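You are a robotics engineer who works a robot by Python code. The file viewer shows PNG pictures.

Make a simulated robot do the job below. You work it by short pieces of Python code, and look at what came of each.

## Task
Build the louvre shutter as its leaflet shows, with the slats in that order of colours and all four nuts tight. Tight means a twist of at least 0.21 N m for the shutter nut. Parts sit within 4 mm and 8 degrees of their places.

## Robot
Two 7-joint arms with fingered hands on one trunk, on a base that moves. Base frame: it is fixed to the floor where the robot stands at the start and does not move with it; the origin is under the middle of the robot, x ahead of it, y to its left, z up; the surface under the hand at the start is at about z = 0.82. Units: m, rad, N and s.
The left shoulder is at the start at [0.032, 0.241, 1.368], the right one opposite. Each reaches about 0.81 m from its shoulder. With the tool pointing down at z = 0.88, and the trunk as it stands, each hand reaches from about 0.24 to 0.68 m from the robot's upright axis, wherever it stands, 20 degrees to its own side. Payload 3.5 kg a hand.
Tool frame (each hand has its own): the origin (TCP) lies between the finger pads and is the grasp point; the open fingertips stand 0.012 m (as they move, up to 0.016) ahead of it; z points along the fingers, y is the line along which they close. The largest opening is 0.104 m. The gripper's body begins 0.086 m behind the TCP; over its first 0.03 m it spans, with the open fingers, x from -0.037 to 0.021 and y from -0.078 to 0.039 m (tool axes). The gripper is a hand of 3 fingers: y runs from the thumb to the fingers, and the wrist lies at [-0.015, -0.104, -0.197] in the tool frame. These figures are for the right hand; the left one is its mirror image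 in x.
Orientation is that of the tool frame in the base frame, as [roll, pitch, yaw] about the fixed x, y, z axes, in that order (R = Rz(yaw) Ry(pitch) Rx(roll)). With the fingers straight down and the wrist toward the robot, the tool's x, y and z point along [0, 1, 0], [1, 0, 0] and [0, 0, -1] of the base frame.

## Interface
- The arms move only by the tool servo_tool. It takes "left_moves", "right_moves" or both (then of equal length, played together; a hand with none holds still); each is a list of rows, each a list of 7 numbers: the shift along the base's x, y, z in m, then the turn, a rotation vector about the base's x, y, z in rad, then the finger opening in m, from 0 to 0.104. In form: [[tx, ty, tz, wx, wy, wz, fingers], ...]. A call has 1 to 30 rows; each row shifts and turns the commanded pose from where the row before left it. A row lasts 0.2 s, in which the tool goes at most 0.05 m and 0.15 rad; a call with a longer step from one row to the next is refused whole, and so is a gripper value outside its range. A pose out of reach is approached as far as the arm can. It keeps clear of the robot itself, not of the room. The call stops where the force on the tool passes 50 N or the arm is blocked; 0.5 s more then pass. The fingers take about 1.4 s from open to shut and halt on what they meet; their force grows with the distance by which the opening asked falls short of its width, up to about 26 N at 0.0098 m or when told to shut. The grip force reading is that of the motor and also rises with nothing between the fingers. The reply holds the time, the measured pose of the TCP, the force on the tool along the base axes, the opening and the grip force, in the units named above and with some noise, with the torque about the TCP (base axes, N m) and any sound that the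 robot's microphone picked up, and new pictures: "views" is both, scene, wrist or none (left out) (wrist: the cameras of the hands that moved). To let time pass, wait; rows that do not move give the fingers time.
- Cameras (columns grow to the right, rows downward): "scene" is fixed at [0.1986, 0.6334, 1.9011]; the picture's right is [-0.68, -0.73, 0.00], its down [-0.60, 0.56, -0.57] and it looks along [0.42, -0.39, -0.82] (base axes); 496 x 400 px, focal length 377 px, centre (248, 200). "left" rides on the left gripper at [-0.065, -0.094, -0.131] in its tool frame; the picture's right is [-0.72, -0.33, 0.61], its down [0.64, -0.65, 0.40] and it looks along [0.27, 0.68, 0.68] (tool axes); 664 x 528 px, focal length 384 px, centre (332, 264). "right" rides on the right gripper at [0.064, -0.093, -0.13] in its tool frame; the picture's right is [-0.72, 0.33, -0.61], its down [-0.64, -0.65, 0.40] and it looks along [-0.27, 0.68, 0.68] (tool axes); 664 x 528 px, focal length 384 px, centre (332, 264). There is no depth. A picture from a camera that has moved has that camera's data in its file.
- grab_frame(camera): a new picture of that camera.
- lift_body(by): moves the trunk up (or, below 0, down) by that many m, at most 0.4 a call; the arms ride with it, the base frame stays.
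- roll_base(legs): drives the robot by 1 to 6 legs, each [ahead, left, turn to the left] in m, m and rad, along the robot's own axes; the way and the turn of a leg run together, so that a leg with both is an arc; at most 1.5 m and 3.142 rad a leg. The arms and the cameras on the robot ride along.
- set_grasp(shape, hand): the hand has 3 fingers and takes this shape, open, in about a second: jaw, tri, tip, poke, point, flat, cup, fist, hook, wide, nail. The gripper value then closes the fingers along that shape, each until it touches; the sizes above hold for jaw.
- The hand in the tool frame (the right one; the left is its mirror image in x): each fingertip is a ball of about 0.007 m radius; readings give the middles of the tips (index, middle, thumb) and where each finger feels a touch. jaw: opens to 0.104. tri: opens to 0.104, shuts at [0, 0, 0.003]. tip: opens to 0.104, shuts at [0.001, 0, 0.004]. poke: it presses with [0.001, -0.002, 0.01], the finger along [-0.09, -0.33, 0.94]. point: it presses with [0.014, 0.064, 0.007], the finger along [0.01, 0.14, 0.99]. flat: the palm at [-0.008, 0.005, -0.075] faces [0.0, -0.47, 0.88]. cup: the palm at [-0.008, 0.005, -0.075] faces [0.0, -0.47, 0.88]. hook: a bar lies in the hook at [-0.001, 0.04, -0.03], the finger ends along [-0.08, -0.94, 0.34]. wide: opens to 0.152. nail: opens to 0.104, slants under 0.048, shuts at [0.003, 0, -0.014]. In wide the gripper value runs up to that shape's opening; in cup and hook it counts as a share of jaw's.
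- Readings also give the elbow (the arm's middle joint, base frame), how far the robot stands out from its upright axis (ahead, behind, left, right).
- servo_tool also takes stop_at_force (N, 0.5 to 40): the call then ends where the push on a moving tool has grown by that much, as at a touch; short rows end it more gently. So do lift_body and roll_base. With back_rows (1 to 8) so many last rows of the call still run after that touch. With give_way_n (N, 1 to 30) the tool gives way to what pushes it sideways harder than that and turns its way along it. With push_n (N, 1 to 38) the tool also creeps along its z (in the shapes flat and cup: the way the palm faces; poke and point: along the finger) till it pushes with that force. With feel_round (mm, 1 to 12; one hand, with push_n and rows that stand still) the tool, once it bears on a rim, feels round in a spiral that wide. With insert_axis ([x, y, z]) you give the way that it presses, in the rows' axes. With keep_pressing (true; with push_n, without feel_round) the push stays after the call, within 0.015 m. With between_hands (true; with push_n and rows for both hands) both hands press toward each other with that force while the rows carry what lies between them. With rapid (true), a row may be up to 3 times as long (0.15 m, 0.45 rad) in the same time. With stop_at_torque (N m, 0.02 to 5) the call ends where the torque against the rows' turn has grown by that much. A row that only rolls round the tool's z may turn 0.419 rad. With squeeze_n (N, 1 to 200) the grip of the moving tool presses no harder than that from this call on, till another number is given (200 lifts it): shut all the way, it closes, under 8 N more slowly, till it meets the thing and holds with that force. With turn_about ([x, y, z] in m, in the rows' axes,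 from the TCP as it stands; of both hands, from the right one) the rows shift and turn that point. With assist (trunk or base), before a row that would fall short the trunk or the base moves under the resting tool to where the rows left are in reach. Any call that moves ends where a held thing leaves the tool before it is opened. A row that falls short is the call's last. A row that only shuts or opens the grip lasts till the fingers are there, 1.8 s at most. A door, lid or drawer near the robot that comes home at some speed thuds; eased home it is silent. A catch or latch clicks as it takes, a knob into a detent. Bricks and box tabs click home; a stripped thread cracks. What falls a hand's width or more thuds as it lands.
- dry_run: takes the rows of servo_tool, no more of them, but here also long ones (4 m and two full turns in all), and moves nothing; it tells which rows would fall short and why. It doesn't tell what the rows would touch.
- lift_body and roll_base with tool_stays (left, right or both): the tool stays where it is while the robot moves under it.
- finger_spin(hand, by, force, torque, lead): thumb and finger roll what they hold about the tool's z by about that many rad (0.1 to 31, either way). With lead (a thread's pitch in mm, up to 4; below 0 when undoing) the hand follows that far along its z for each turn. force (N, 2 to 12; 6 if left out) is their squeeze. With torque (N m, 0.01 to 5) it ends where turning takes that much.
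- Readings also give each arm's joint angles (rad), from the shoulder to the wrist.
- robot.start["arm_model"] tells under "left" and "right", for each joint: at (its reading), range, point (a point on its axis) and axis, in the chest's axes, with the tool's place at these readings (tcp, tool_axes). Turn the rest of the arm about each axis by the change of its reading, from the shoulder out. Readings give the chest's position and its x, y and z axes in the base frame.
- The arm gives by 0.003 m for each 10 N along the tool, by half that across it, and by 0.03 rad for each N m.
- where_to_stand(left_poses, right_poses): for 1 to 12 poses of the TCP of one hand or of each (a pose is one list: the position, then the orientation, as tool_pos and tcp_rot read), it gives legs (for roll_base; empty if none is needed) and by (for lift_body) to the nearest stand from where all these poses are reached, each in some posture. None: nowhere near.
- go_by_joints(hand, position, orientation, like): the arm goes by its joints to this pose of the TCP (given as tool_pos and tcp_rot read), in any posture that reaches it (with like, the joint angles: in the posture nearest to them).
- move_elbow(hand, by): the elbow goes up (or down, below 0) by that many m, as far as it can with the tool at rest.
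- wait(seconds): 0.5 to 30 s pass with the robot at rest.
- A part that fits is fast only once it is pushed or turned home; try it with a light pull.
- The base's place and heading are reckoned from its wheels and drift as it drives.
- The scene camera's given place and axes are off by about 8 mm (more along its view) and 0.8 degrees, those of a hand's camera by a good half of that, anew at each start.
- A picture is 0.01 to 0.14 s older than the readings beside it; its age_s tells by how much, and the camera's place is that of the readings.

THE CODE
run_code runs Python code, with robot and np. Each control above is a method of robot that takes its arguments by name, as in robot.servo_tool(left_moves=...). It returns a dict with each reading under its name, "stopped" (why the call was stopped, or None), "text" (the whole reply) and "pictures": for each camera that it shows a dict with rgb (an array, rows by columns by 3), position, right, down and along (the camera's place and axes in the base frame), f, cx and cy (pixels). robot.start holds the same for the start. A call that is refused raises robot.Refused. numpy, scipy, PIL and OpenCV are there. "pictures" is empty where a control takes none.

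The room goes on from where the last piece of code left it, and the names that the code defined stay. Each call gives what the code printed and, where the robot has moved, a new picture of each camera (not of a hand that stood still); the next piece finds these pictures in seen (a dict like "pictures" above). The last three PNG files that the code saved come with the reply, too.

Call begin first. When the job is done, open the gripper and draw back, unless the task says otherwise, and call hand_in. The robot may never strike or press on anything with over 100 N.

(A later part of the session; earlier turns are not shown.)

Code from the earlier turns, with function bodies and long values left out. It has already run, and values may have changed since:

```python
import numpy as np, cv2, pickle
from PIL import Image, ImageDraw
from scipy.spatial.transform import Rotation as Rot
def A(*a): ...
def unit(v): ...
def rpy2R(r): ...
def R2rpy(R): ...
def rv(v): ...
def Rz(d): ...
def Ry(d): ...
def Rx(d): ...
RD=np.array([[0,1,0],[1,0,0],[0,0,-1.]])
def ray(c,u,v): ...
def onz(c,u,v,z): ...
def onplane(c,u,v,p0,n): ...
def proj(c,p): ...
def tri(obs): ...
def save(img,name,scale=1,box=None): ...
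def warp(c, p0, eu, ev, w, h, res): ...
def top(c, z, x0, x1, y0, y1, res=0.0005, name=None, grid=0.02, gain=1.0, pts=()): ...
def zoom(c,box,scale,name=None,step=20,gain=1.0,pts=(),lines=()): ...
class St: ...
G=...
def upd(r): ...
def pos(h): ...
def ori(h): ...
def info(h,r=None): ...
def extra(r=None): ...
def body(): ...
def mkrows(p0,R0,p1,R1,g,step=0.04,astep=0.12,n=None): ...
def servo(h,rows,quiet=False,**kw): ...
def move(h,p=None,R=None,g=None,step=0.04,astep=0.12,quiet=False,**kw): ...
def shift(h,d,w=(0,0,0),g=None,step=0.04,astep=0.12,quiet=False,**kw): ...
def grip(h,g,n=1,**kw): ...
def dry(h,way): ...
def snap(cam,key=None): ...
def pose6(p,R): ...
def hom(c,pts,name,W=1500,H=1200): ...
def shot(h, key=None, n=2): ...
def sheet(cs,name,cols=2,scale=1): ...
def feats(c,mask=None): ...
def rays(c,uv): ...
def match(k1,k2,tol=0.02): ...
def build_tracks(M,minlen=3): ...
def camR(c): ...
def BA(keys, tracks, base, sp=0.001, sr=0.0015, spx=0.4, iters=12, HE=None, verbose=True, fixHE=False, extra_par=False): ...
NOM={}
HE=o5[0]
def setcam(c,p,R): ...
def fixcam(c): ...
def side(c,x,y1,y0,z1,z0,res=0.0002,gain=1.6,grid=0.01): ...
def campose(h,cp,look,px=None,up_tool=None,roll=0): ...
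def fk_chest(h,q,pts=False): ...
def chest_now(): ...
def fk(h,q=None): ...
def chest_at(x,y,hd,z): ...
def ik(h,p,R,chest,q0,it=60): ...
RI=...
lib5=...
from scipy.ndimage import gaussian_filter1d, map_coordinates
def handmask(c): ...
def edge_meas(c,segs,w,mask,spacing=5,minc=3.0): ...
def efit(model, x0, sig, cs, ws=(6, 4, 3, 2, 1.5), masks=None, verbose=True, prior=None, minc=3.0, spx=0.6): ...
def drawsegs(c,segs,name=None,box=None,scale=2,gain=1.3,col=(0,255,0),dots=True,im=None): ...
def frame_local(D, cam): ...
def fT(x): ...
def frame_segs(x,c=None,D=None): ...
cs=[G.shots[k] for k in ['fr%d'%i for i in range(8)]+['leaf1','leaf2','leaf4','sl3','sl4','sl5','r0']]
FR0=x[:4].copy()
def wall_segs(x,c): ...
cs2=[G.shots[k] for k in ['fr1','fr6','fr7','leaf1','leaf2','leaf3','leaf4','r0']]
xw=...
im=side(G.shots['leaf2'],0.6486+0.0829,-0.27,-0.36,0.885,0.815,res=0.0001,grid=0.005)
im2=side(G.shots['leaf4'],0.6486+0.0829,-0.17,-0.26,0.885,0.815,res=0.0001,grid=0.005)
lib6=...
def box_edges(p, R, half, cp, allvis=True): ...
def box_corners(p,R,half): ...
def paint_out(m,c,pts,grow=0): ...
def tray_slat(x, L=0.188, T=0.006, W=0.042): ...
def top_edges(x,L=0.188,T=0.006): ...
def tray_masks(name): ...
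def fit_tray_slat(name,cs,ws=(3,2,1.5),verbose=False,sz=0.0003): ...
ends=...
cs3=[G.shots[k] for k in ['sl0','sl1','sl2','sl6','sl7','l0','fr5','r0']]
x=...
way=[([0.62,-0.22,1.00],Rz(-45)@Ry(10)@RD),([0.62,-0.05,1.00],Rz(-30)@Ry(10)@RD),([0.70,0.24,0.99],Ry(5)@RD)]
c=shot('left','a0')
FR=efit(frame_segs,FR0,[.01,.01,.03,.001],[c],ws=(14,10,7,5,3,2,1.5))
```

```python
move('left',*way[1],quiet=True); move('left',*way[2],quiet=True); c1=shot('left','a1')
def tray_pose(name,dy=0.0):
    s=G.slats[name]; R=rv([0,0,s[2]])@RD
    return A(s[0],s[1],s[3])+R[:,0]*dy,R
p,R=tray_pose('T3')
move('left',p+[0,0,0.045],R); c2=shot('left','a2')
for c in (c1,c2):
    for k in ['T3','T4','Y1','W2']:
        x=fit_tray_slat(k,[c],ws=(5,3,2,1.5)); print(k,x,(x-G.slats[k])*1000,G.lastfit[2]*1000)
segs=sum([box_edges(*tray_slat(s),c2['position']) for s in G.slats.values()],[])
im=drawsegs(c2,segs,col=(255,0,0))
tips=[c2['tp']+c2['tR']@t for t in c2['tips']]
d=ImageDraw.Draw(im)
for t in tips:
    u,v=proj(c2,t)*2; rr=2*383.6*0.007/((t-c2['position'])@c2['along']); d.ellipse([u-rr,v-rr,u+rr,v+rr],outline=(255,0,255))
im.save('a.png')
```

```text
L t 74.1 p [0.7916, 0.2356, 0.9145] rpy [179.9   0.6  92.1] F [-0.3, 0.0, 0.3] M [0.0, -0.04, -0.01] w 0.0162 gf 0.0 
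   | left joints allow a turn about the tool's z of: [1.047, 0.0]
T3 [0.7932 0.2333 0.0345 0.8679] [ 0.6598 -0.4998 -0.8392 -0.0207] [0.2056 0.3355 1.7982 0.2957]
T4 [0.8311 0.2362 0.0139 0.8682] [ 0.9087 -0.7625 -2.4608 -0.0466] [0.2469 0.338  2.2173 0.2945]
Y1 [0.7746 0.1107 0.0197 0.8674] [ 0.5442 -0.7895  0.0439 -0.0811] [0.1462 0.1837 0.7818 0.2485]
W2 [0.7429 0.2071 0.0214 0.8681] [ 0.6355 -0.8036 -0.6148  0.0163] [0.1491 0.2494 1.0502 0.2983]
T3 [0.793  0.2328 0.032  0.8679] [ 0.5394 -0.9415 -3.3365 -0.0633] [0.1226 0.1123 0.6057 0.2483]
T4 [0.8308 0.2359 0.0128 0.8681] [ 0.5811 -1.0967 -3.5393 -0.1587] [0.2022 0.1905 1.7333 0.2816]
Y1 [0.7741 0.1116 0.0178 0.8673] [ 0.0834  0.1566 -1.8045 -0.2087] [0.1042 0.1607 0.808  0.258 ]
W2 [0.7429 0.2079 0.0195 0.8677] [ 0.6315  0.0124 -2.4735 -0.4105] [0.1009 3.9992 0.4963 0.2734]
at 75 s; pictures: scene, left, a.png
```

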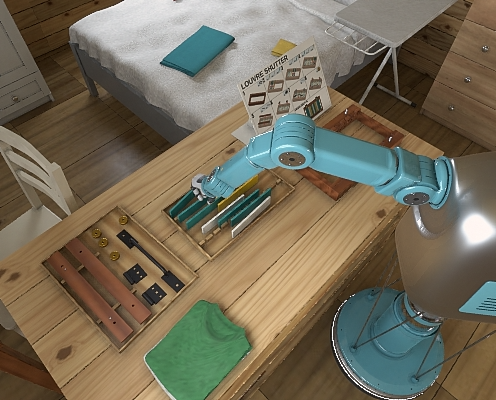

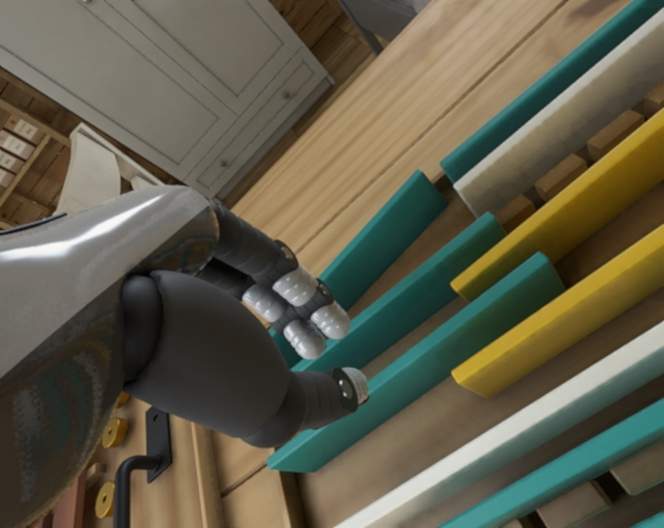

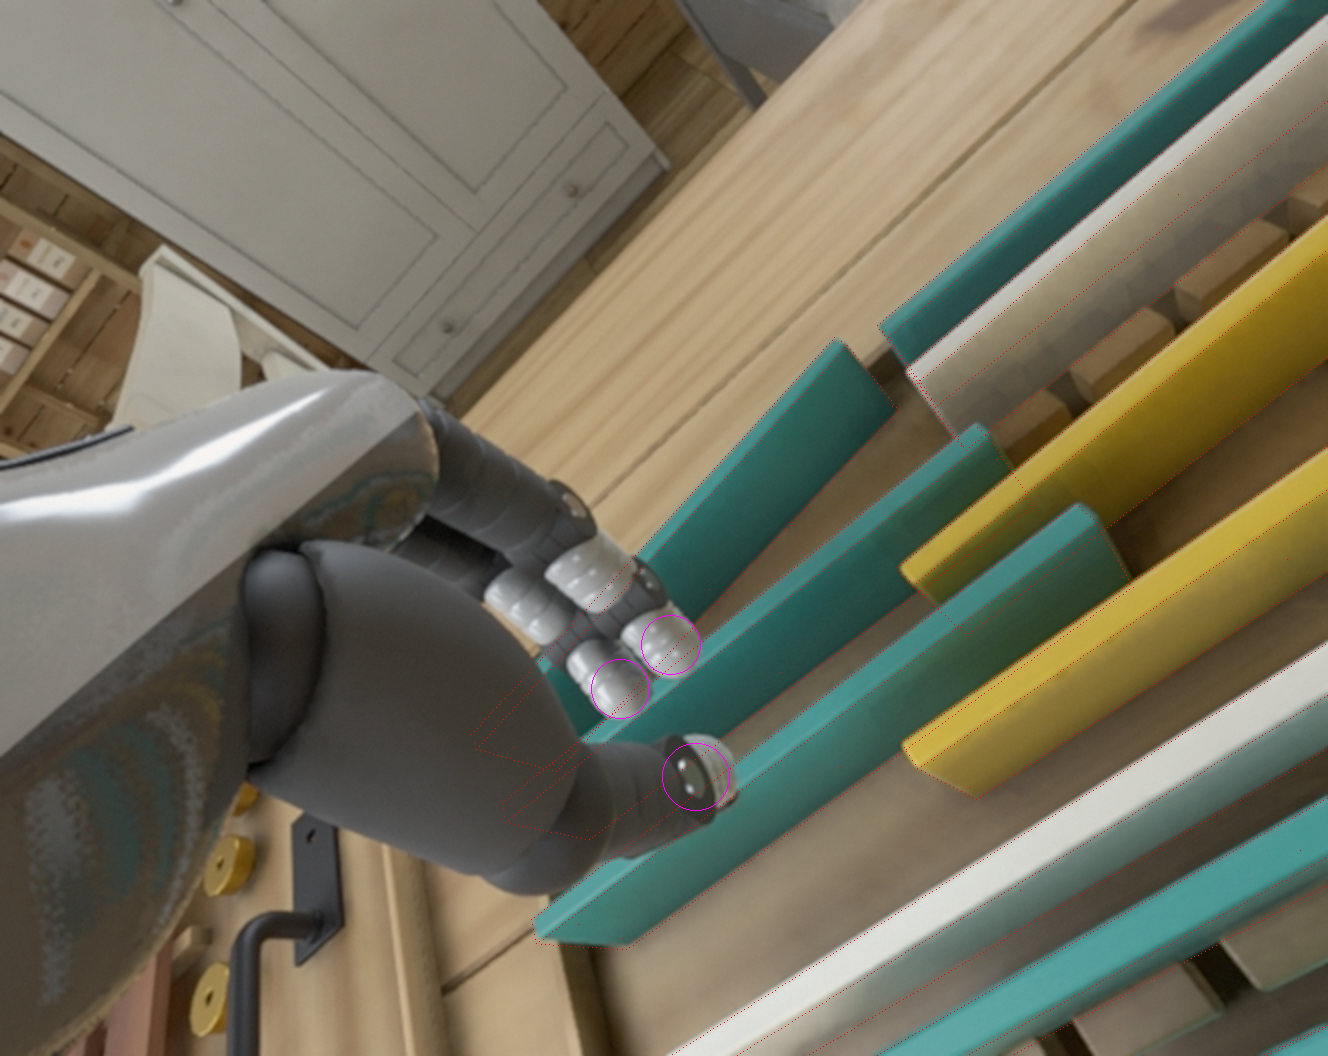

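```python
lib7=r'''
def CAL(h):
    he=HE[0 if h=='right' else 1]; t,Rc=NOM[h]; return t+Rc@he[:3],Rc@rv(he[3:6])
def tool_of(c):
    t,Rc=CAL(c['hand']); R=camR(c)@Rc.T; return c['position']-R@t,R
def go_from(c,p,R=None,g=None,step=0.04,astep=0.12,**kw):
    h=c['hand']; p0,R0=tool_of(c)
    return servo(h,mkrows(p0,R0,p,R0 if R is None else R,G.grip[h] if g is None else g,step,astep),**kw)
def touch(h):
    return [l for l in G.r['text'].split('\n') if 'touch' in l]
'''
open('lib7.py','w').write(lib7); exec(lib7)
print(G.r['left_joint angles'],G.r['left_elbow'],tool_of(c2)[0])
G.slats['T3']=fit_tray_slat('T3',[c1,c2])
p,R=tray_pose('T3')
go_from(c2,p+[0,0,0.018],R,step=0.015); c=shot('left'); print(tool_of(c)[0]-p, Rot.from_matrix(tool_of(c)[1]@R.T).as_rotvec())
x=fit_tray_slat('T3',[c]); print(x); G.slats['T3']=x; p,R=tray_pose('T3')
go_from(c,p+[0,0,-0.0055],R,step=0.005,stop_at_force=3); c=shot('left'); print(tool_of(c)[0]-p)
print(fit_tray_slat('T3',[c])); print(G.r['left_joint angles'])
drawsegs(c,box_edges(*tray_slat(G.slats['T3']),c['position']),'a.png',col=(255,0,0))
```

```text
[0.202, 1.995, -1.496, 1.433, 1.381, 0.23, 1.159] [0.5286, 0.1701, 1.3256] [0.7921 0.2358 0.9136]
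L t 75.3 p [0.7917, 0.2324, 0.8865] rpy [179.9  -0.3  92.1] F [0.1, -0.4, 0.3] M [0.0, 0.02, 0.02] w 0.0162 gf 0.0 
   | left joints allow a turn about the tool's z of: [1.047, 0.0]
[-0.0007 -0.0011  0.0189] [ 0.0045 -0.0022  0.0039]
[0.7934 0.2332 0.0312 0.868 ]
L t 77.2 p [0.7933, 0.2345, 0.8602] rpy [179.9  -0.2  91.6] F [0.3, 0.3, -0.4] M [0.01, -0.02, 0.02] w 0.0162 gf 0.0 
   | left joints allow a turn about the tool's z of: [0.873, 0.0]
[-0.0003  0.0015 -0.0071]
[0.7936 0.233  0.0324 0.8681]
[0.333, 1.847, -1.578, 1.34, 1.567, 0.188, 0.897]
at 78 s; pictures: scene, left, a.png
```

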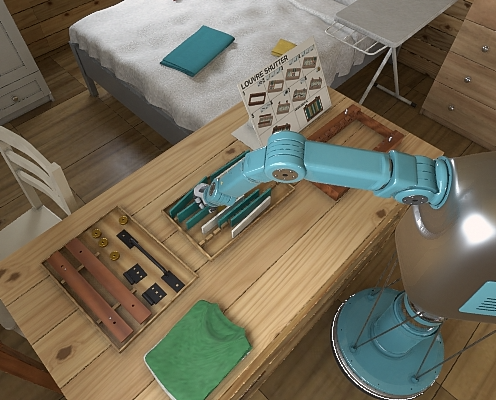

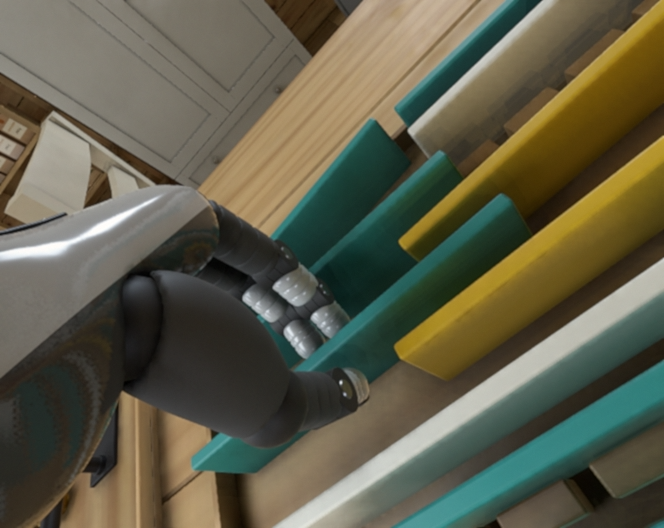

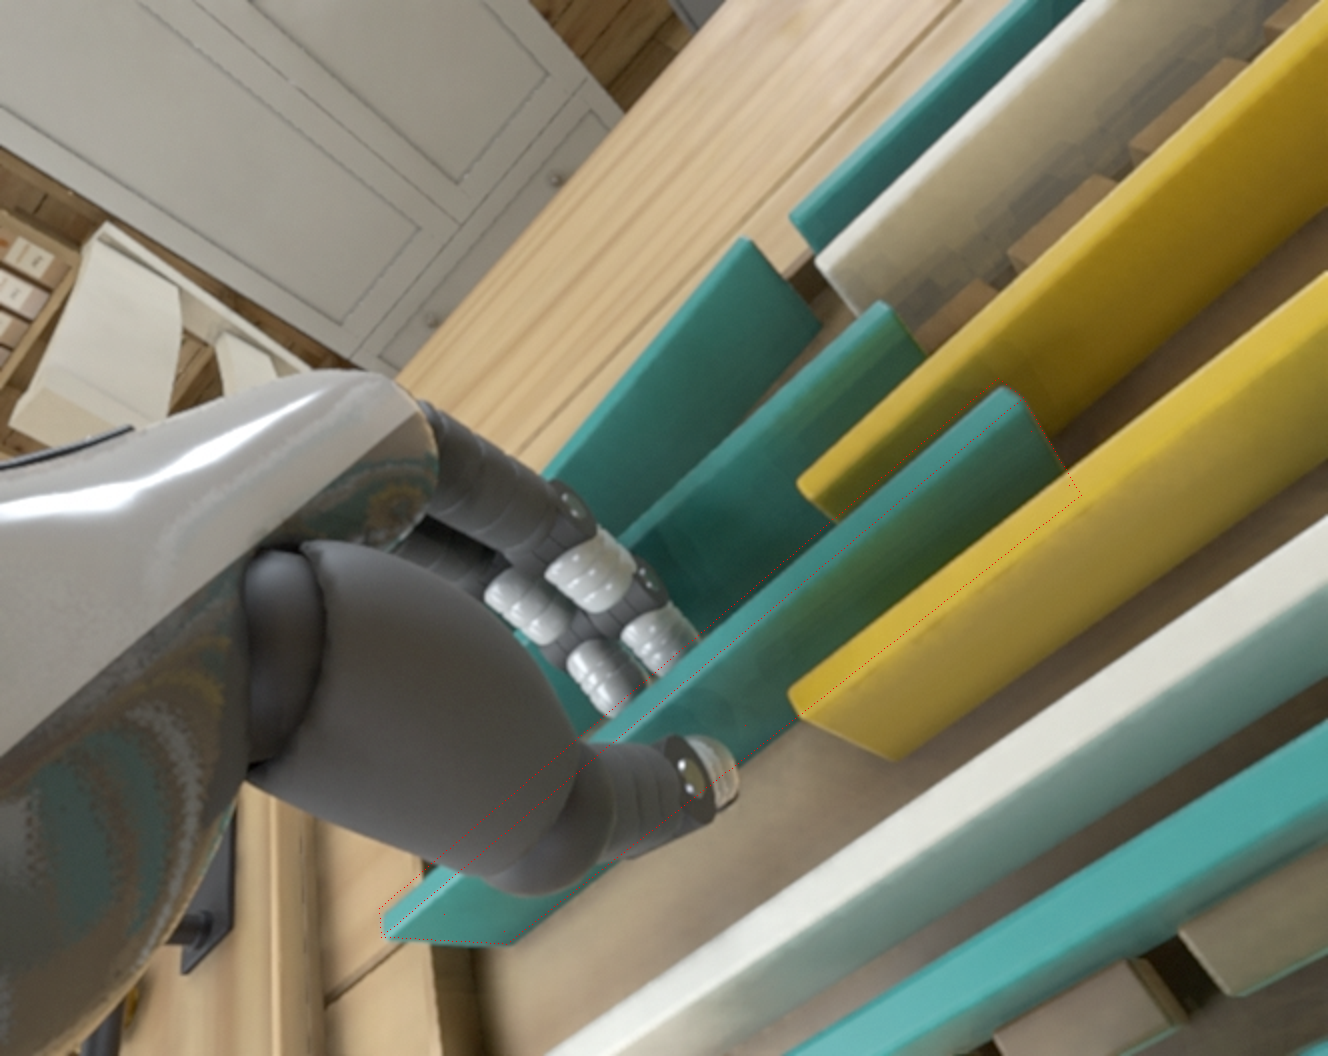

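```python
grip('left',0.0,1,squeeze_n=12); print(G.r['left_fingertips']); c=shot('left'); info('left'); extra()
lib8=r'''
SH=A(0.187/2,0.007/2,0.040/2)
def held_pose(x,tp,tR): return tp+tR@x[:3],tR@rv(x[3:6])
def fit_held(c,x0,ws=(5,3,2,1.5),more=(),sig=(.004,.001,.004,.08,.05,.05),prior=None,verbose=True):
    tp,tR=tool_of(c)
    return efit(lambda x,cc:box_edges(*held_pose(x,tp,tR),SH,cc['position']),x0,sig,[c]+list(more),ws=ws,prior=prior,verbose=verbose)
def held_segs(c,x,cv=None):
    return box_edges(*held_pose(x,*tool_of(c)),SH,(cv or c)['position'])
'''
open('lib8.py','w').write(lib8); exec(lib8)
xh=fit_held(c,[-0.0015,0,0.013,0,0,0])
shift('left',[0,0,0.016],step=0.004); shift('left',[0,0,0.07],step=0.02)
c=shot('left','h1'); xh=fit_held(c,xh); print(G.r['left_fingertips'])
drawsegs(c,held_segs(c,xh),'a.png',col=(255,0,0))
```

```text
L t 78.8 p [0.7938, 0.2346, 0.8603] rpy [-179.7    0.1   91.6] F [0.0, -0.1, 1.4] M [-0.01, 0.01, 0.01] w 0.0019 gf 12.2 
   | left_mean force: [0.36, 0.43, 0.39]
   | left_touch: [[-0.0061, 0.0021, 0.0047], [0.0115, 0.0021, 0.004], [0.0, -0.0047, 0.0026]]
   | right_mean force: [0.13, -0.06, -0.17]
   | left joints allow a turn about the tool's z of: [0.873, 0.0]
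[[-0.0052, 0.006, 0.0051], [0.0106, 0.0079, 0.0026], [-0.0002, -0.01, 0.0027]]
L t 79.3 p [0.7935, 0.2346, 0.8602] rpy [-179.7    0.1   91.7] F [-0.3, 0.1, 0.0] M [0.01, 0.02, 0.0] w 0.0013 gf 11.7 
   | left_mean force: [0.06, -0.01, 1.1]
   | left_touch: [[-0.0073, 0.0019, 0.0042], [0.0126, 0.0021, 0.0037], [-0.0001, -0.0047, 0.0029]]
   | right_mean force: [-0.23, -0.27, -0.08]
fit n 116 med 0.22 in 0.78 x [-0.0011 -0.0015  0.0134  0.0127 -0.0058  0.0075] sd [0.1399 0.2388 0.3899 3.075  4.9655 3.1103]
L t 80.5 p [0.7933, 0.2356, 0.8772] rpy [-179.7    0.1   91.6] F [0.4, -0.4, -0.6] M [-0.02, -0.03, 0.0] w 0.0012 gf 11.9 
   | left_touch: [[-0.0066, 0.0029, 0.0039], [0.0131, 0.001, 0.004], [-0.0005, -0.0052, 0.0032]]
   | left joints allow a turn about the tool's z of: [0.873, 0.0]
L t 82.3 p [0.7947, 0.2348, 0.9482] rpy [-179.7    0.1   91.6] F [0.5, 0.2, -1.0] M [0.01, 0.01, 0.05] w 0.0012 gf 12.1 
   | left_touch: [[-0.0073, 0.0023, 0.004], [0.0119, 0.0027, 0.0038], [0.0003, -0.005, 0.0035]]
   | left joints allow a turn about the tool's z of: [1.047, -0.175]
fit n 150 med 0.12 in 0.81 x [-0.0009 -0.0025  0.0137  0.0245 -0.0209  0.0442] sd [0.1195 0.2344 0.3865 2.8018 4.4219 2.9428]
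[[-0.0065, 0.0059, 0.0036], [0.0115, 0.0072, 0.004], [-0.0002, -0.01, 0.0027]]
at 83 s; pictures: scene, left, a.png
```

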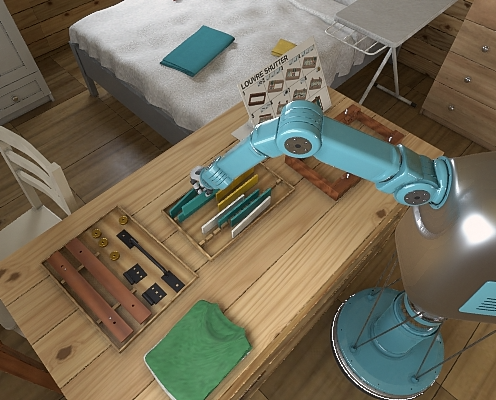

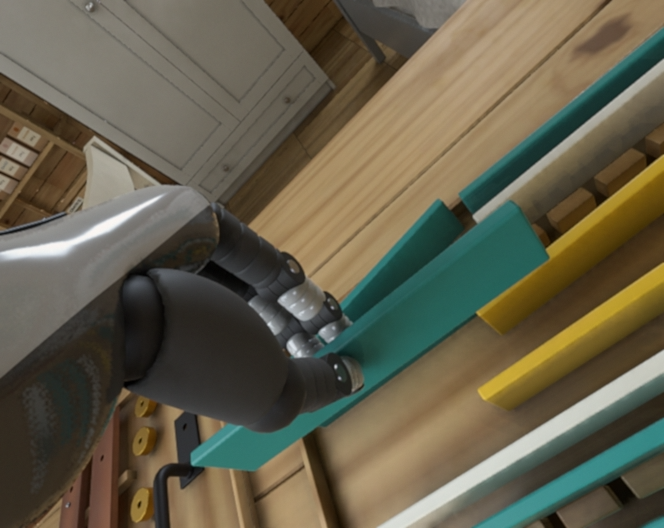

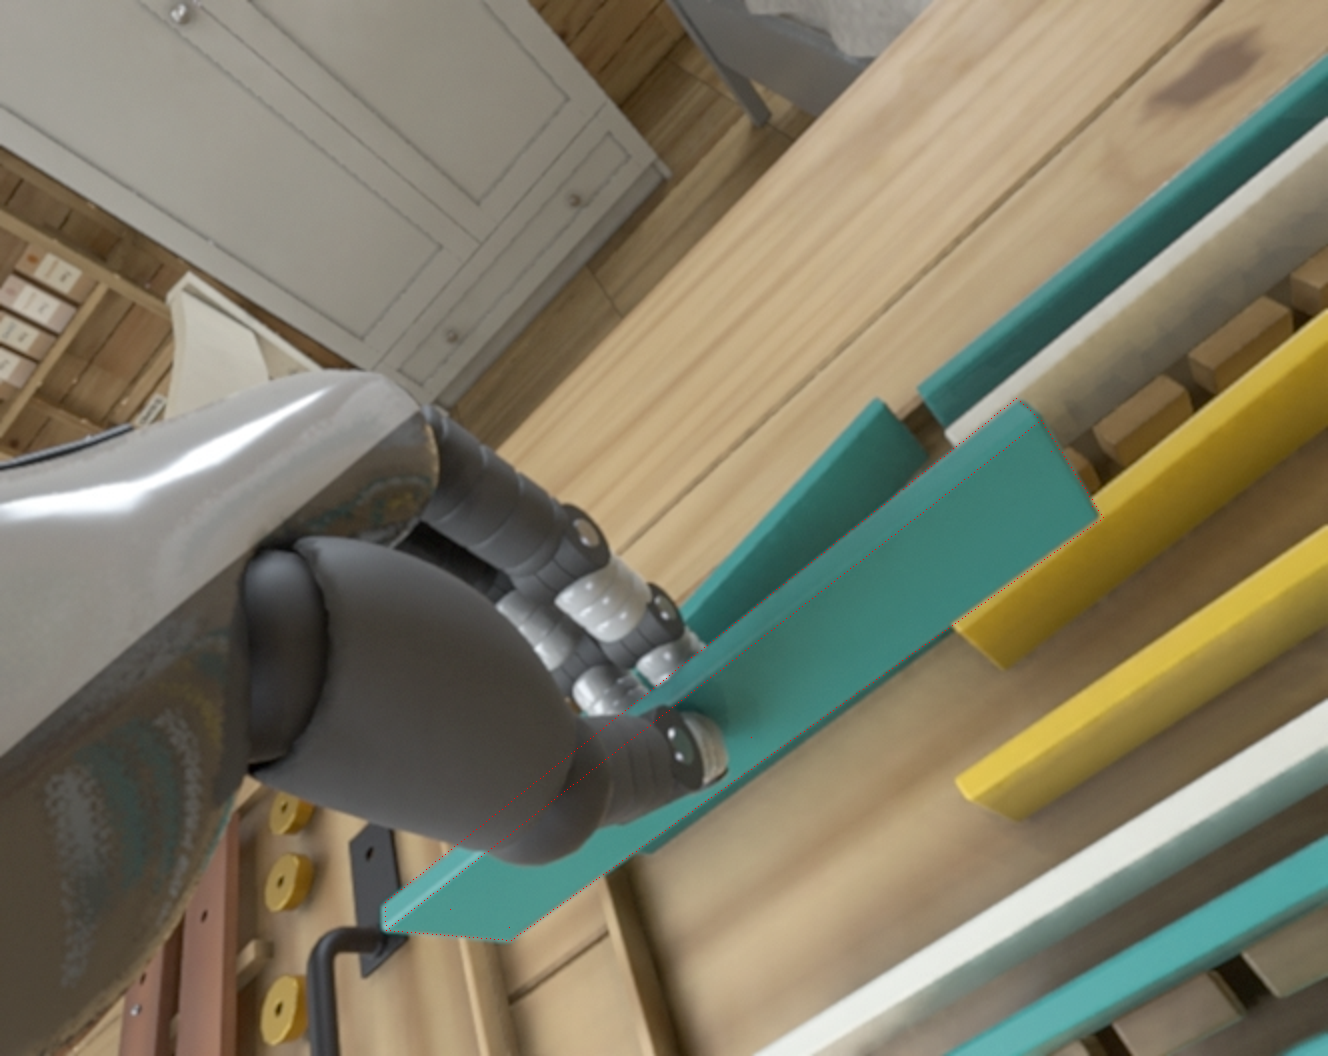

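```python
lib9=r'''
DIRS=A(0,np.sin(np.radians(40)),-np.cos(np.radians(40)))
def slot_pose(FR,i,s,n=0.0,ax=0.0):
    p,R=fT(FR); return p+R@(A(ax,0.1377-0.031*i,0)+DIRS*s+RI[:,1]*n),R@RI
def tool_for(ps,Rs,xh):
    R=Rs@rv(xh[3:6]).T; return ps-R@xh[:3],R
'''
open('lib9.py','w').write(lib9); exec(lib9)
pt,Rt=tool_for(*slot_pose(FR,0,-0.06),xh)
way=[([0.70,0.10,0.98],Rz(-20)@RD),([0.65,-0.12,0.98],Rx(15)@Rz(-65)@RD),(pt+[0,0,0.03],Rt)]
r=dry('left',way)
pr,Rr=campose('right',[0.37,-0.33,1.04],[0.65,-0.21,0.88],px=(250,170)); print(pr,np.degrees(R2rpy(Rr)))
r2=dry('right',[([0.25,-0.55,1.08],Rz(-20)@RD),(pr,Rr)])
```

```text
every row is in reach
left fingertips at the last pose, as now bent (base frame): [[0.641, -0.245, 0.942], [0.66, -0.245, 0.942], [0.647, -0.233, 0.953]]
[ 0.5086 -0.3461  0.9375] [165.2     -0.8015 110.1681]
every row is in reach
right fingertips at the last pose, as now bent (base frame): [[0.559, -0.321, 0.949], [0.566, -0.336, 0.948], [0.455, -0.365, 0.92]]
at 83 s; pictures: scene
```

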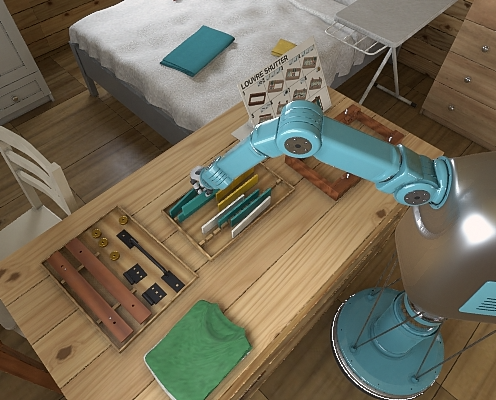

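```python
for p,R in way: move('left',p,R,step=0.03,astep=0.1,quiet=True)
info('left'); print(G.r['left_joint angles'],G.r['left_elbow'])
pr,Rr=campose('right',[0.34,-0.34,1.06],[0.65,-0.21,0.88],px=(250,170))
move('right',[0.25,-0.55,1.08],Rz(-20)@RD,quiet=True); move('right',pr,Rr); print(G.r['right_joint angles'],G.r['right_elbow'])
pt,Rt=tool_for(*slot_pose(FR,0,-0.040),xh)
move('left',pt,Rt,step=0.015)
cl=shot('left','i1'); cr=shot('right','i1r')
xh=fit_held(cl,xh)
def frame_mask(held):
    def f(x,c):
        m=handmask(c)
        for b in held: paint_out(m,c,b,3)
        return m
    return f
hb=box_corners(*held_pose(xh,*tool_of(cl)),SH)
FRl=efit(frame_segs,FR,[.003,.003,.01,.001],[cl],ws=(5,3,2,1.5),masks=frame_mask([hb]))
FRr=efit(frame_segs,FR,[.003,.003,.01,.001],[cr],ws=(5,3,2,1.5),masks=frame_mask([hb]))
im=drawsegs(cl,frame_segs(FRl)); drawsegs(cl,held_segs(cl,xh),'a.png',col=(255,0,0),im=im)
im=drawsegs(cr,frame_segs(FRr),box=(100,0,450,300),scale=4); drawsegs(cr,held_segs(cl,xh,cr),'b.png',col=(255,0,0),im=im,box=(100,0,450,300),scale=4)
```

```text
L t 88.4 p [0.6473, -0.2454, 0.9509] rpy [-141.6   -2.6    1.4] F [0.0, -0.1, -0.8] M [-0.04, -0.04, 0.0] w 0.0012 gf 12.1 
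[0.988, 0.845, -0.757, 1.646, 1.089, -1.857, -0.124] [0.5884, -0.0222, 1.1078]
R t 92.3 p [0.4789, -0.3552, 0.955] rpy [165.8  -0.5 109.7] F [1.2, -0.5, -0.1] M [-0.02, 0.02, 0.0] w 0.1033 gf 0.0 
   | left_touch: [[-0.0073, 0.0021, 0.0036], [0.0106, 0.0031, 0.0039], [-0.0014, -0.0048, 0.0029]]
   | right joints allow a turn about the tool's z of: [1.222, -1.745]
[0.932, 0.086, -1.087, 1.702, 0.782, -1.063, 0.056] [0.0885, -0.5051, 1.033]
L t 94.0 p [0.6513, -0.2296, 0.9064] rpy [-141.5   -2.5    1.1] F [0.0, 0.5, -0.6] M [-0.03, 0.02, 0.0] w 0.0013 gf 11.6 
   | left_touch: [[-0.0066, 0.0015, 0.0042], [0.0102, 0.0034, 0.0035], [-0.0011, -0.0051, 0.0034]]
   | left joints allow a turn about the tool's z of: [1.396, -1.571]
fit n 126 med 0.06 in 0.94 x [-0.0021 -0.0018  0.0145  0.0765 -0.0074  0.0343] sd [0.122  0.2289 0.3982 2.8813 4.2563 2.7912]
fit n 319 med 0.18 in 0.87 x [ 0.6486 -0.3317 -0.0005  0.8675] sd [0.042  0.0394 0.334  0.0587]
fit n 237 med 0.15 in 0.86 x [ 0.6487 -0.3319  0.001   0.8665] sd [0.2345 0.2131 0.5293 0.216 ]
at 95 s; pictures: scene, right, left, a.png, b.png
```

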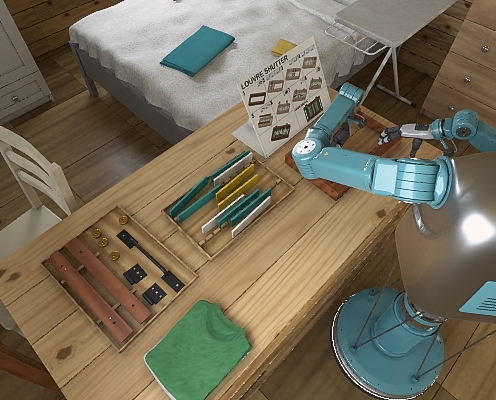

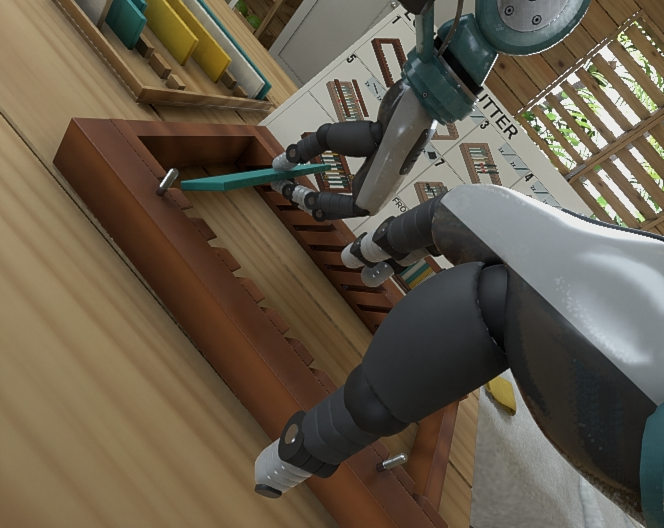

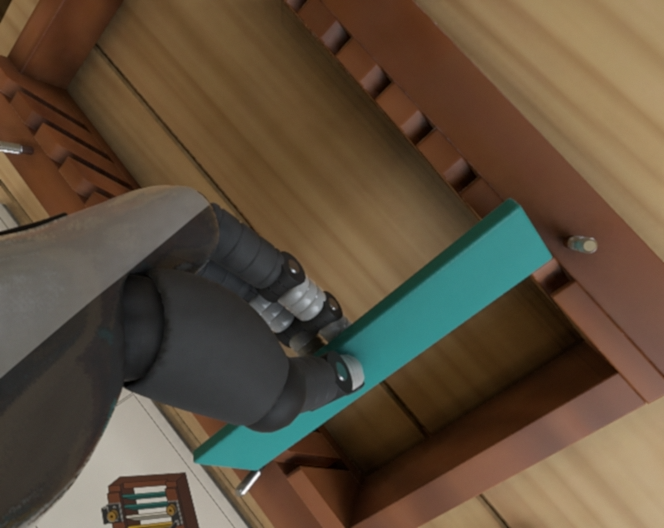

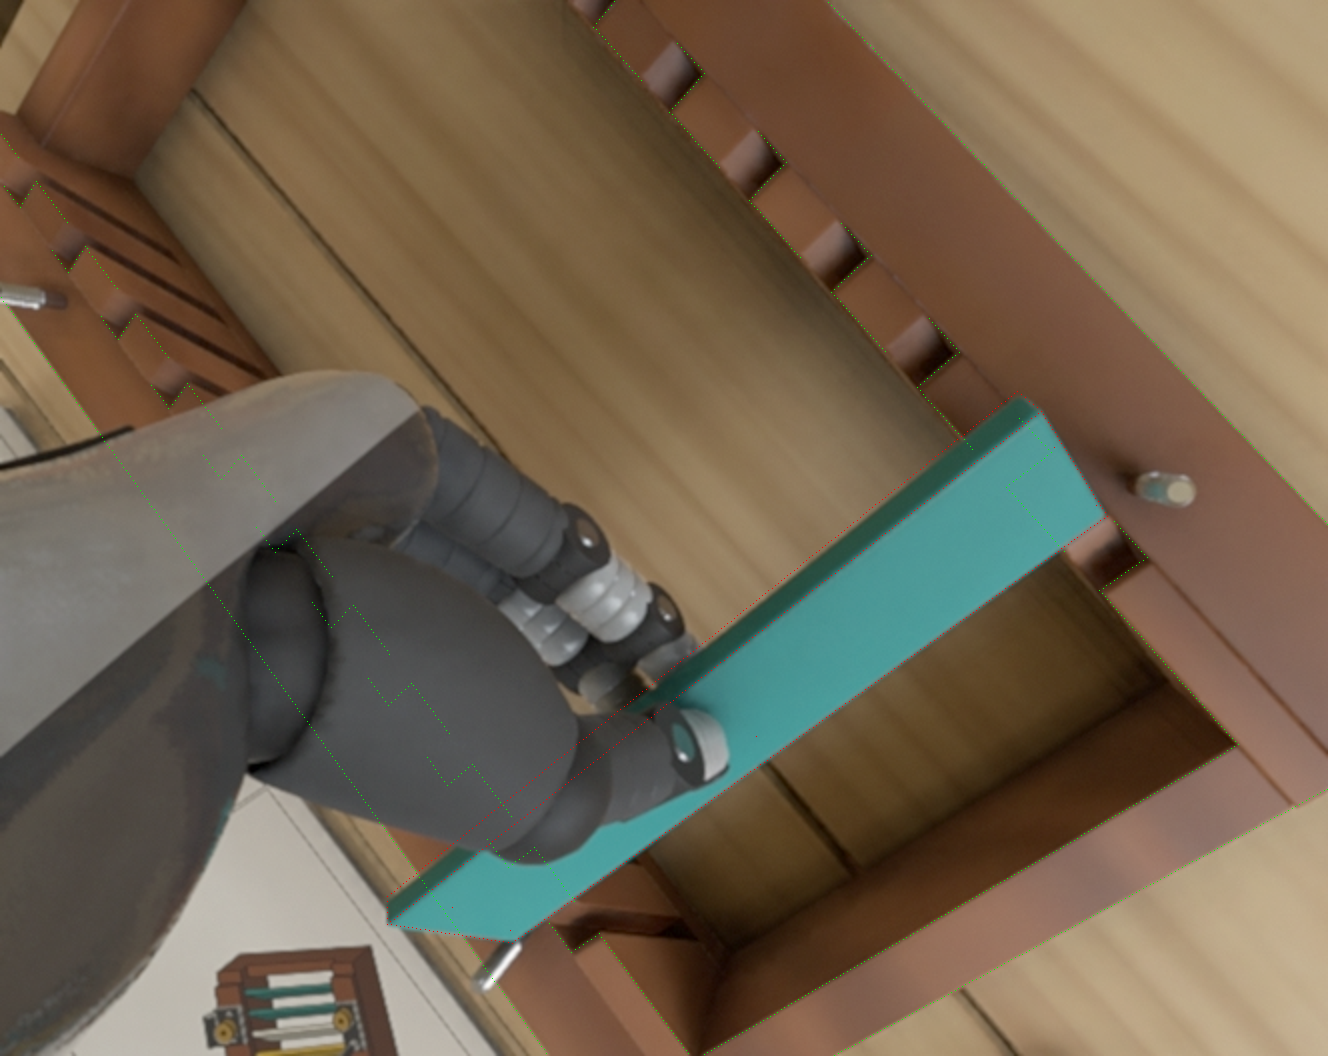

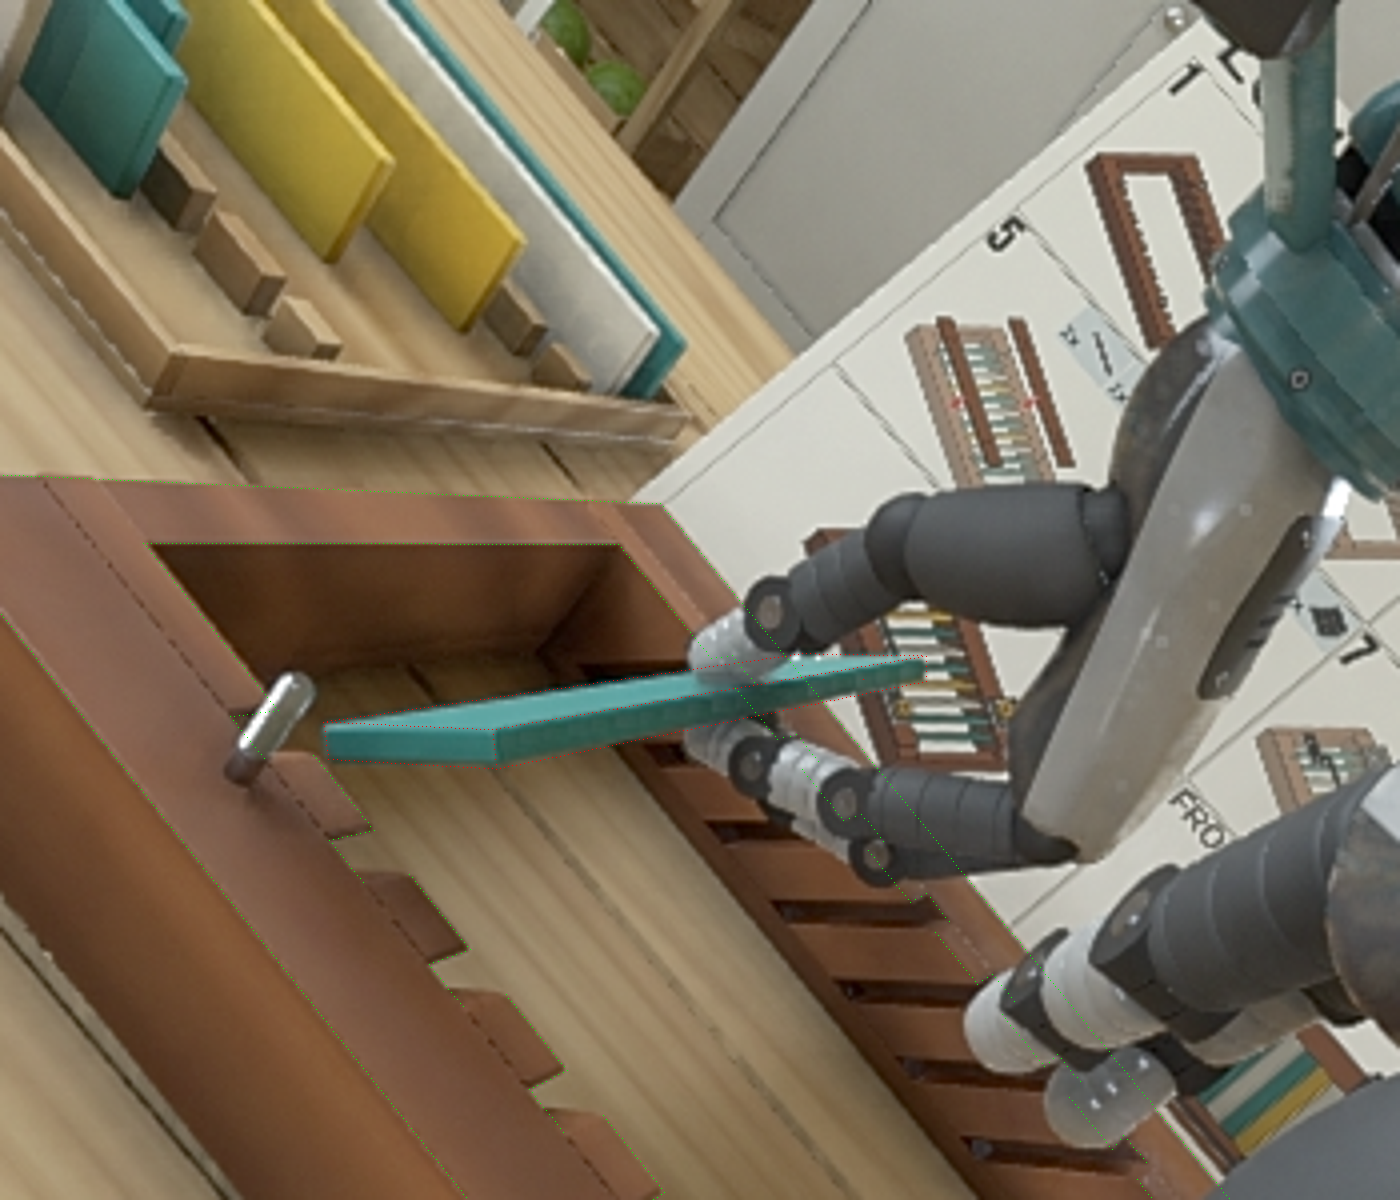

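```python
lib10=r'''
def frame6(x,c=None):
    R=rv([x[4],x[5],0])@rv([0,0,x[2]]); return np.array(frame_local(G.D,None))@R.T+A(x[0],x[1],x[3])
def seated_boxes(FR,n):
    return [box_corners(*slot_pose(FR,i,0.025),SH) for i in range(n)]
def fmask(boxes,lefthand=None):
    def f(x,c):
        m=handmask(c)
        for b in boxes: paint_out(m,c,b,3)
        if lefthand is not None and c['hand']=='right':
            tp,tR=lefthand
            paint_out(m,c,[tp+tR@A(a,b,z) for a in(-.015,.022) for b,z in ((-.018,.012),(.018,.012),(-.05,-.06),(.055,-.04),(.04,-.1),(-.1,-.2))])
        return m
    return f
def slat_masks(tp,tR):
    def f(x,c):
        m=handmask(c)
        if c['hand']=='right':
            for pts in ([(0,-.01,.003),(0,-.026,-.016),(0,-.033,-.05)],[(-.006,.007,.004),(-.006,.02,-.008),(-.006,.03,-.033)],[(.011,.007,.004),(.011,.022,-.008),(.011,.036,-.033)]):
                for q in pts:
                    w=tp+tR@A(q); uv=proj(c,w); cv2.circle(m,(int(uv[0]),int(uv[1])),int(383.6*0.011/((w-c['position'])@c['along'])),0,-1)
        return m
    return f
def measure_ins(i,ws=(5,3,2,1.5),draw=True,nseat=None):
    cl=shot('left'); cr=dict(shot('right')); tp,tR=tool_of(cl)
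    xh=fit_held(cl,G.xh,ws=ws,verbose=False)
    boxes=[box_corners(*held_pose(xh,tp,tR),SH)]+seated_boxes(G.FR,i if nseat is None else nseat)
    fl=efit(frame6,np.r_[G.FR,0,0],[.003,.003,.01,.001,.001,.001],[cl],ws=ws,masks=fmask(boxes),verbose=False); nl=len(G.lastfit[1]); ql=np.mean(np.abs(G.lastfit[1])<0.7)
    fr=efit(frame6,np.r_[G.FR,0,0],[.002,.002,.003,.001,.001,.001],[cr],ws=ws,masks=fmask(boxes,(tp,tR)),verbose=False,prior=np.r_[fl[:4],0,0]); nr=len(G.lastfit[1]); qr=np.mean(np.abs(G.lastfit[1])<0.7)
    Rl=rv([fl[4],fl[5],0])@rv([0,0,fl[2]]); pl=fl[[0,1,3]]; Rr=rv([fr[4],fr[5],0])@rv([0,0,fr[2]]); pr=fr[[0,1,3]]
    Q=Rl@Rr.T; setcam(cr,Q@(cr['position']-pr)+pl,Q@camR(cr))
    x2=efit(lambda x,cc:box_edges(*held_pose(x,tp,tR),SH,cc['position']),xh,(.004,.002,.004,.08,.05,.05),[cl,cr],ws=(3,2,1.5),masks=slat_masks(tp,tR),verbose=False); qs=np.mean(np.abs(G.lastfit[1])<0.7)
    G.xh=x2; G.FRl=fl; G.cl,G.cr=cl,cr
    ps,Rs=held_pose(x2,tp,tR); p0=pl+Rl@A(0,0.1377-0.031*i,0); Rsl=Rl@RI
    loc=lambda v: Rsl.T@(ps+Rs@A(v)-p0)*1000
    e=Rot.from_matrix(Rsl.T@Rs).as_rotvec()
    print('frame',fl[:4],'n %d/%.2f %d/%.2f slat q %.2f'%(nl,ql,nr,qr,qs),'R-L',np.round((fr-fl)[:4]*1000,1)); print(' xh',x2,' mono diff',np.round((xh-x2)*1000,1))
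    print(' bottom near',np.round(loc([-SH[0],0,SH[2]])+[SH[0]*1000,0,0],1),'far',np.round(loc([SH[0],0,SH[2]])-[SH[0]*1000,0,0],1),'rot deg',np.round(np.degrees(e),2))
    G.ins=dict(tp=tp,tR=tR,p0=p0,Rsl=Rsl,ps=ps,Rs=Rs,bot=loc([0,0,SH[2]])/1000,e=e,near=loc([-SH[0],0,SH[2]])/1000+[SH[0],0,0],far=loc([SH[0],0,SH[2]])/1000-[SH[0],0,0],q=(ql,qr,qs))
    if draw: draw_ins()
    return G.ins
def draw_ins(name='a.png'):
    cl,cr,I=G.cl,G.cr,G.ins; ims=[]
    for c,pt,hw,sc in ((cl,I['ps']+I['Rs']@A(-SH[0],0,SH[2]),80,4),(cl,I['ps']+I['Rs']@A(SH[0],0,SH[2]),80,4)):
        u,v=proj(c,pt); box=(int(u)-hw,int(v)-hw,int(u)+hw,int(v)+hw)
        im=drawsegs(c,frame6(G.FRl),box=box,scale=sc); ims.append(np.array(drawsegs(c,box_edges(I['ps'],I['Rs'],SH,c['position']),col=(255,0,0),im=im,box=box,scale=sc)))
    u,v=proj(cr,I['ps']); box=(int(u)-128,int(v)-60,int(u)+128,int(v)+60)
    im=drawsegs(cr,frame6(G.FRl),box=box,scale=5); im=drawsegs(cr,box_edges(I['ps'],I['Rs'],SH,cr['position']),col=(255,0,0),im=im,box=box,scale=5)
    save(np.vstack([np.hstack(ims),np.array(im)]),name)
def align_ins(sb,n=0.0,ax=0.0,step=0.004,**kw):
    I=G.ins; ps=I['p0']+I['Rsl']@A(ax,n,sb-SH[2]); pt,Rt=tool_for(ps,I['Rsl'],G.xh)
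    return servo('left',mkrows(I['tp'],I['tR'],pt,Rt,0.0,step,0.02),**kw)
'''
open('lib10.py','w').write(lib10); exec(lib10)
G.FR=A(0.6486,-0.3317,0.0003,0.8667); G.xh=xh
measure_ins(0,draw=False); align_ins(-0.008); measure_ins(0)
```

```text
frame [ 0.6487 -0.3317 -0.0001  0.8674] n 317/0.90 211/0.89 slat q 0.88 R-L [-0.1 -0.2  0.9 -0.7]
 xh [-0.002  -0.002   0.0141  0.0734 -0.0104  0.0362]  mono diff [-0.1  0.3  0.5  3.5  3.9 -2.5]
 bottom near [  0.3   0.9 -17.5] far [  0.3  -0.4 -19.8] rot deg [ 2.67  0.69 -0.42]
L t 97.1 p [0.6505, -0.2208, 0.8984] rpy [-143.9   -1.9    1. ] F [0.6, -0.2, -0.3] M [0.0, 0.01, 0.01] w 0.0013 gf 12.4 
   | left_touch: [[-0.0071, 0.0018, 0.0033], [0.0111, 0.0028, 0.0034], [-0.0006, -0.0049, 0.0024]]
   | left joints allow a turn about the tool's z of: [1.396, -1.571]
frame [ 0.6484 -0.331  -0.0013  0.8668] n 318/0.86 210/0.88 slat q 0.87 R-L [ 0.3 -0.9  2.1 -0.1]
 xh [-0.0021 -0.0018  0.014   0.075   0.0081  0.0195]  mono diff [-0.1  0.1  0.2  2.2  3.2 -2.1]
 bottom near [ 0.2  2.8 -6.3] far [  0.1  -0.6 -10.4] rot deg [ 0.36  1.25 -1.05]
at 98 s; pictures: scene, left, a.png
```

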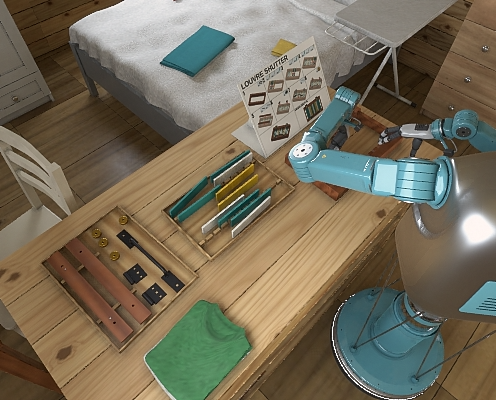

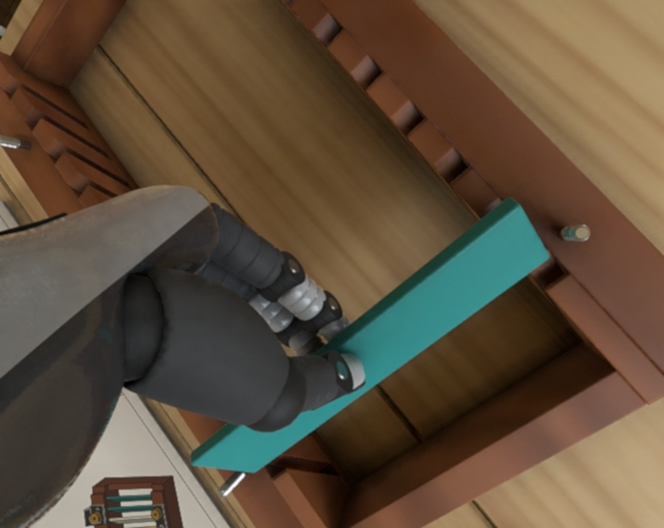

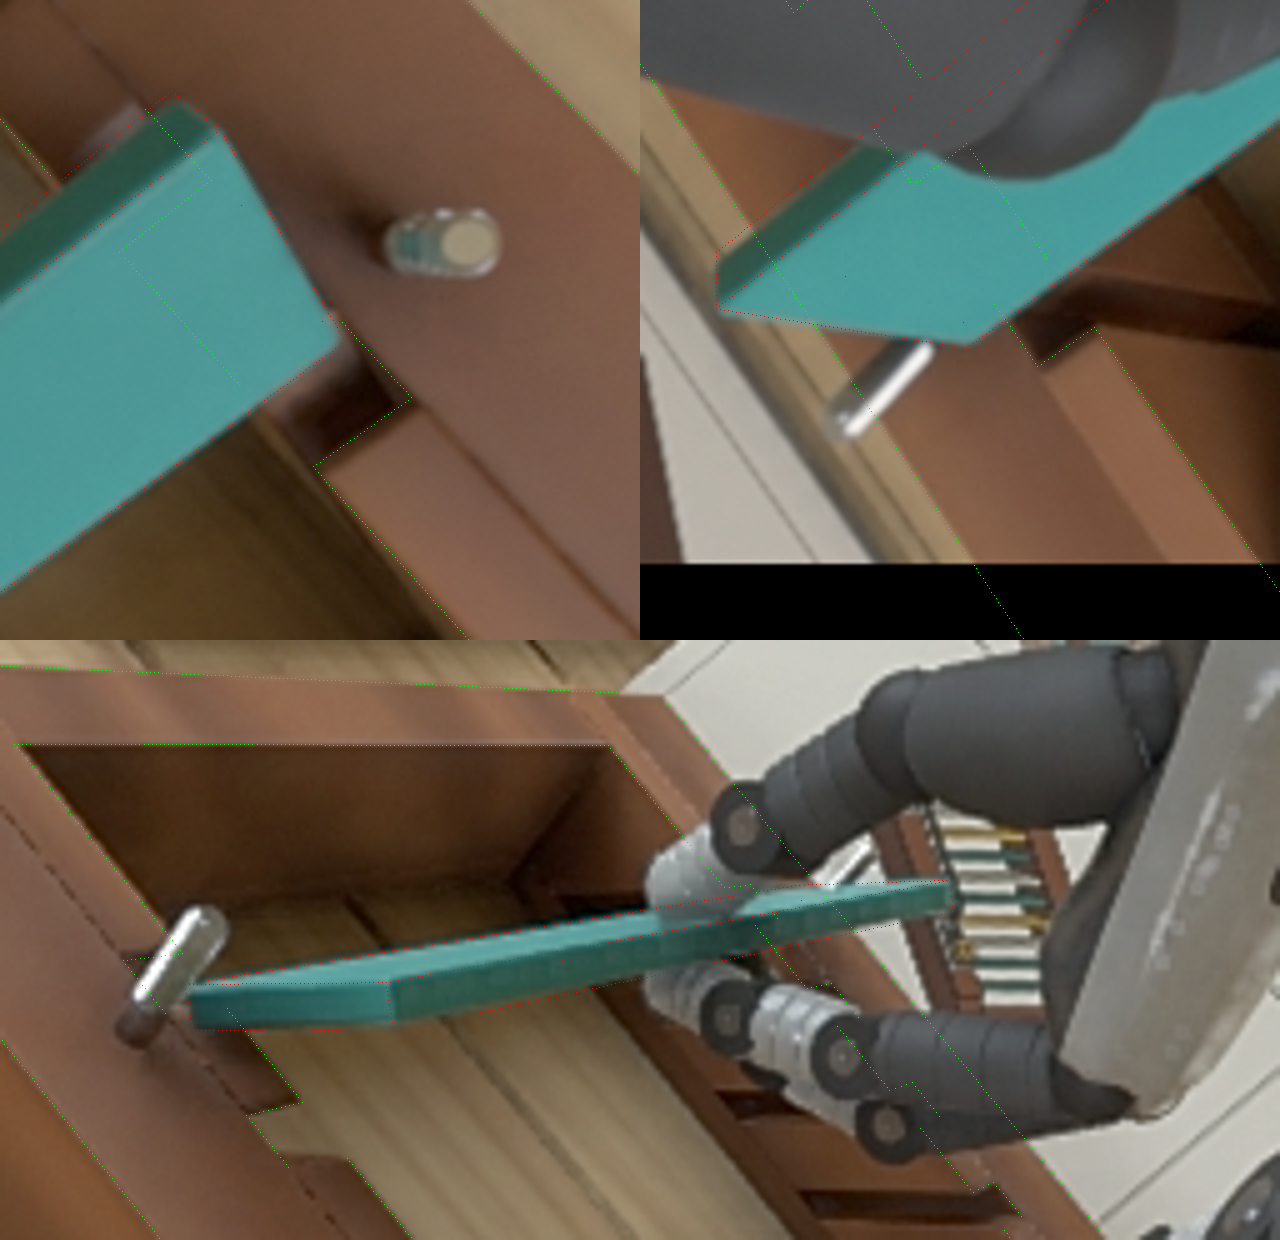

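```python
measure_ins(0,draw=False); print(G.r['t'],G.r['left_fingertips'],touch('left'))
measure_ins(0,draw=False); print(G.r['t'],G.r['left_fingertips'],touch('left'))
```

```text
frame [ 0.6484 -0.331  -0.0013  0.8668] n 317/0.89 210/0.87 slat q 0.88 R-L [ 0.3 -0.8  2.1 -0.2]
 xh [-0.0021 -0.0019  0.0139  0.0739  0.0059  0.0208]  mono diff [-0.1  0.2  0.4  3.6  5.8 -3.8]
 bottom near [ 0.2  2.6 -6.7] far [  0.1  -0.5 -10.4] rot deg [ 0.3   1.13 -0.96]
99.1 [[-0.0065, 0.0059, 0.0036], [0.0101, 0.0074, 0.0033], [-0.0015, -0.0099, 0.0033]] ['left_touch: [[-0.0074, 0.0013, 0.0038], [0.0096, 0.0027, 0.0037], [-0.0009, -0.0053, 0.0028]]']
frame [ 0.6483 -0.331  -0.0016  0.8668] n 318/0.88 209/0.88 slat q 0.85 R-L [ 0.4 -0.8  2.4 -0.2]
 xh [-0.0021 -0.0018  0.0139  0.074   0.006   0.0208]  mono diff [-0.1  0.2  0.4  3.3  5.4 -3.5]
 bottom near [ 0.2  2.6 -6.7] far [  0.1  -0.5 -10.4] rot deg [ 0.32  1.12 -0.97]
100.1 [[-0.0065, 0.0059, 0.0036], [0.0101, 0.0074, 0.0033], [-0.0015, -0.0099, 0.0033]] ['left_touch: [[-0.0074, 0.0025, 0.004], [0.0102, 0.0025, 0.0024], [-0.0007, -0.0048, 0.0031]]']
at 100 s; pictures: scene
```

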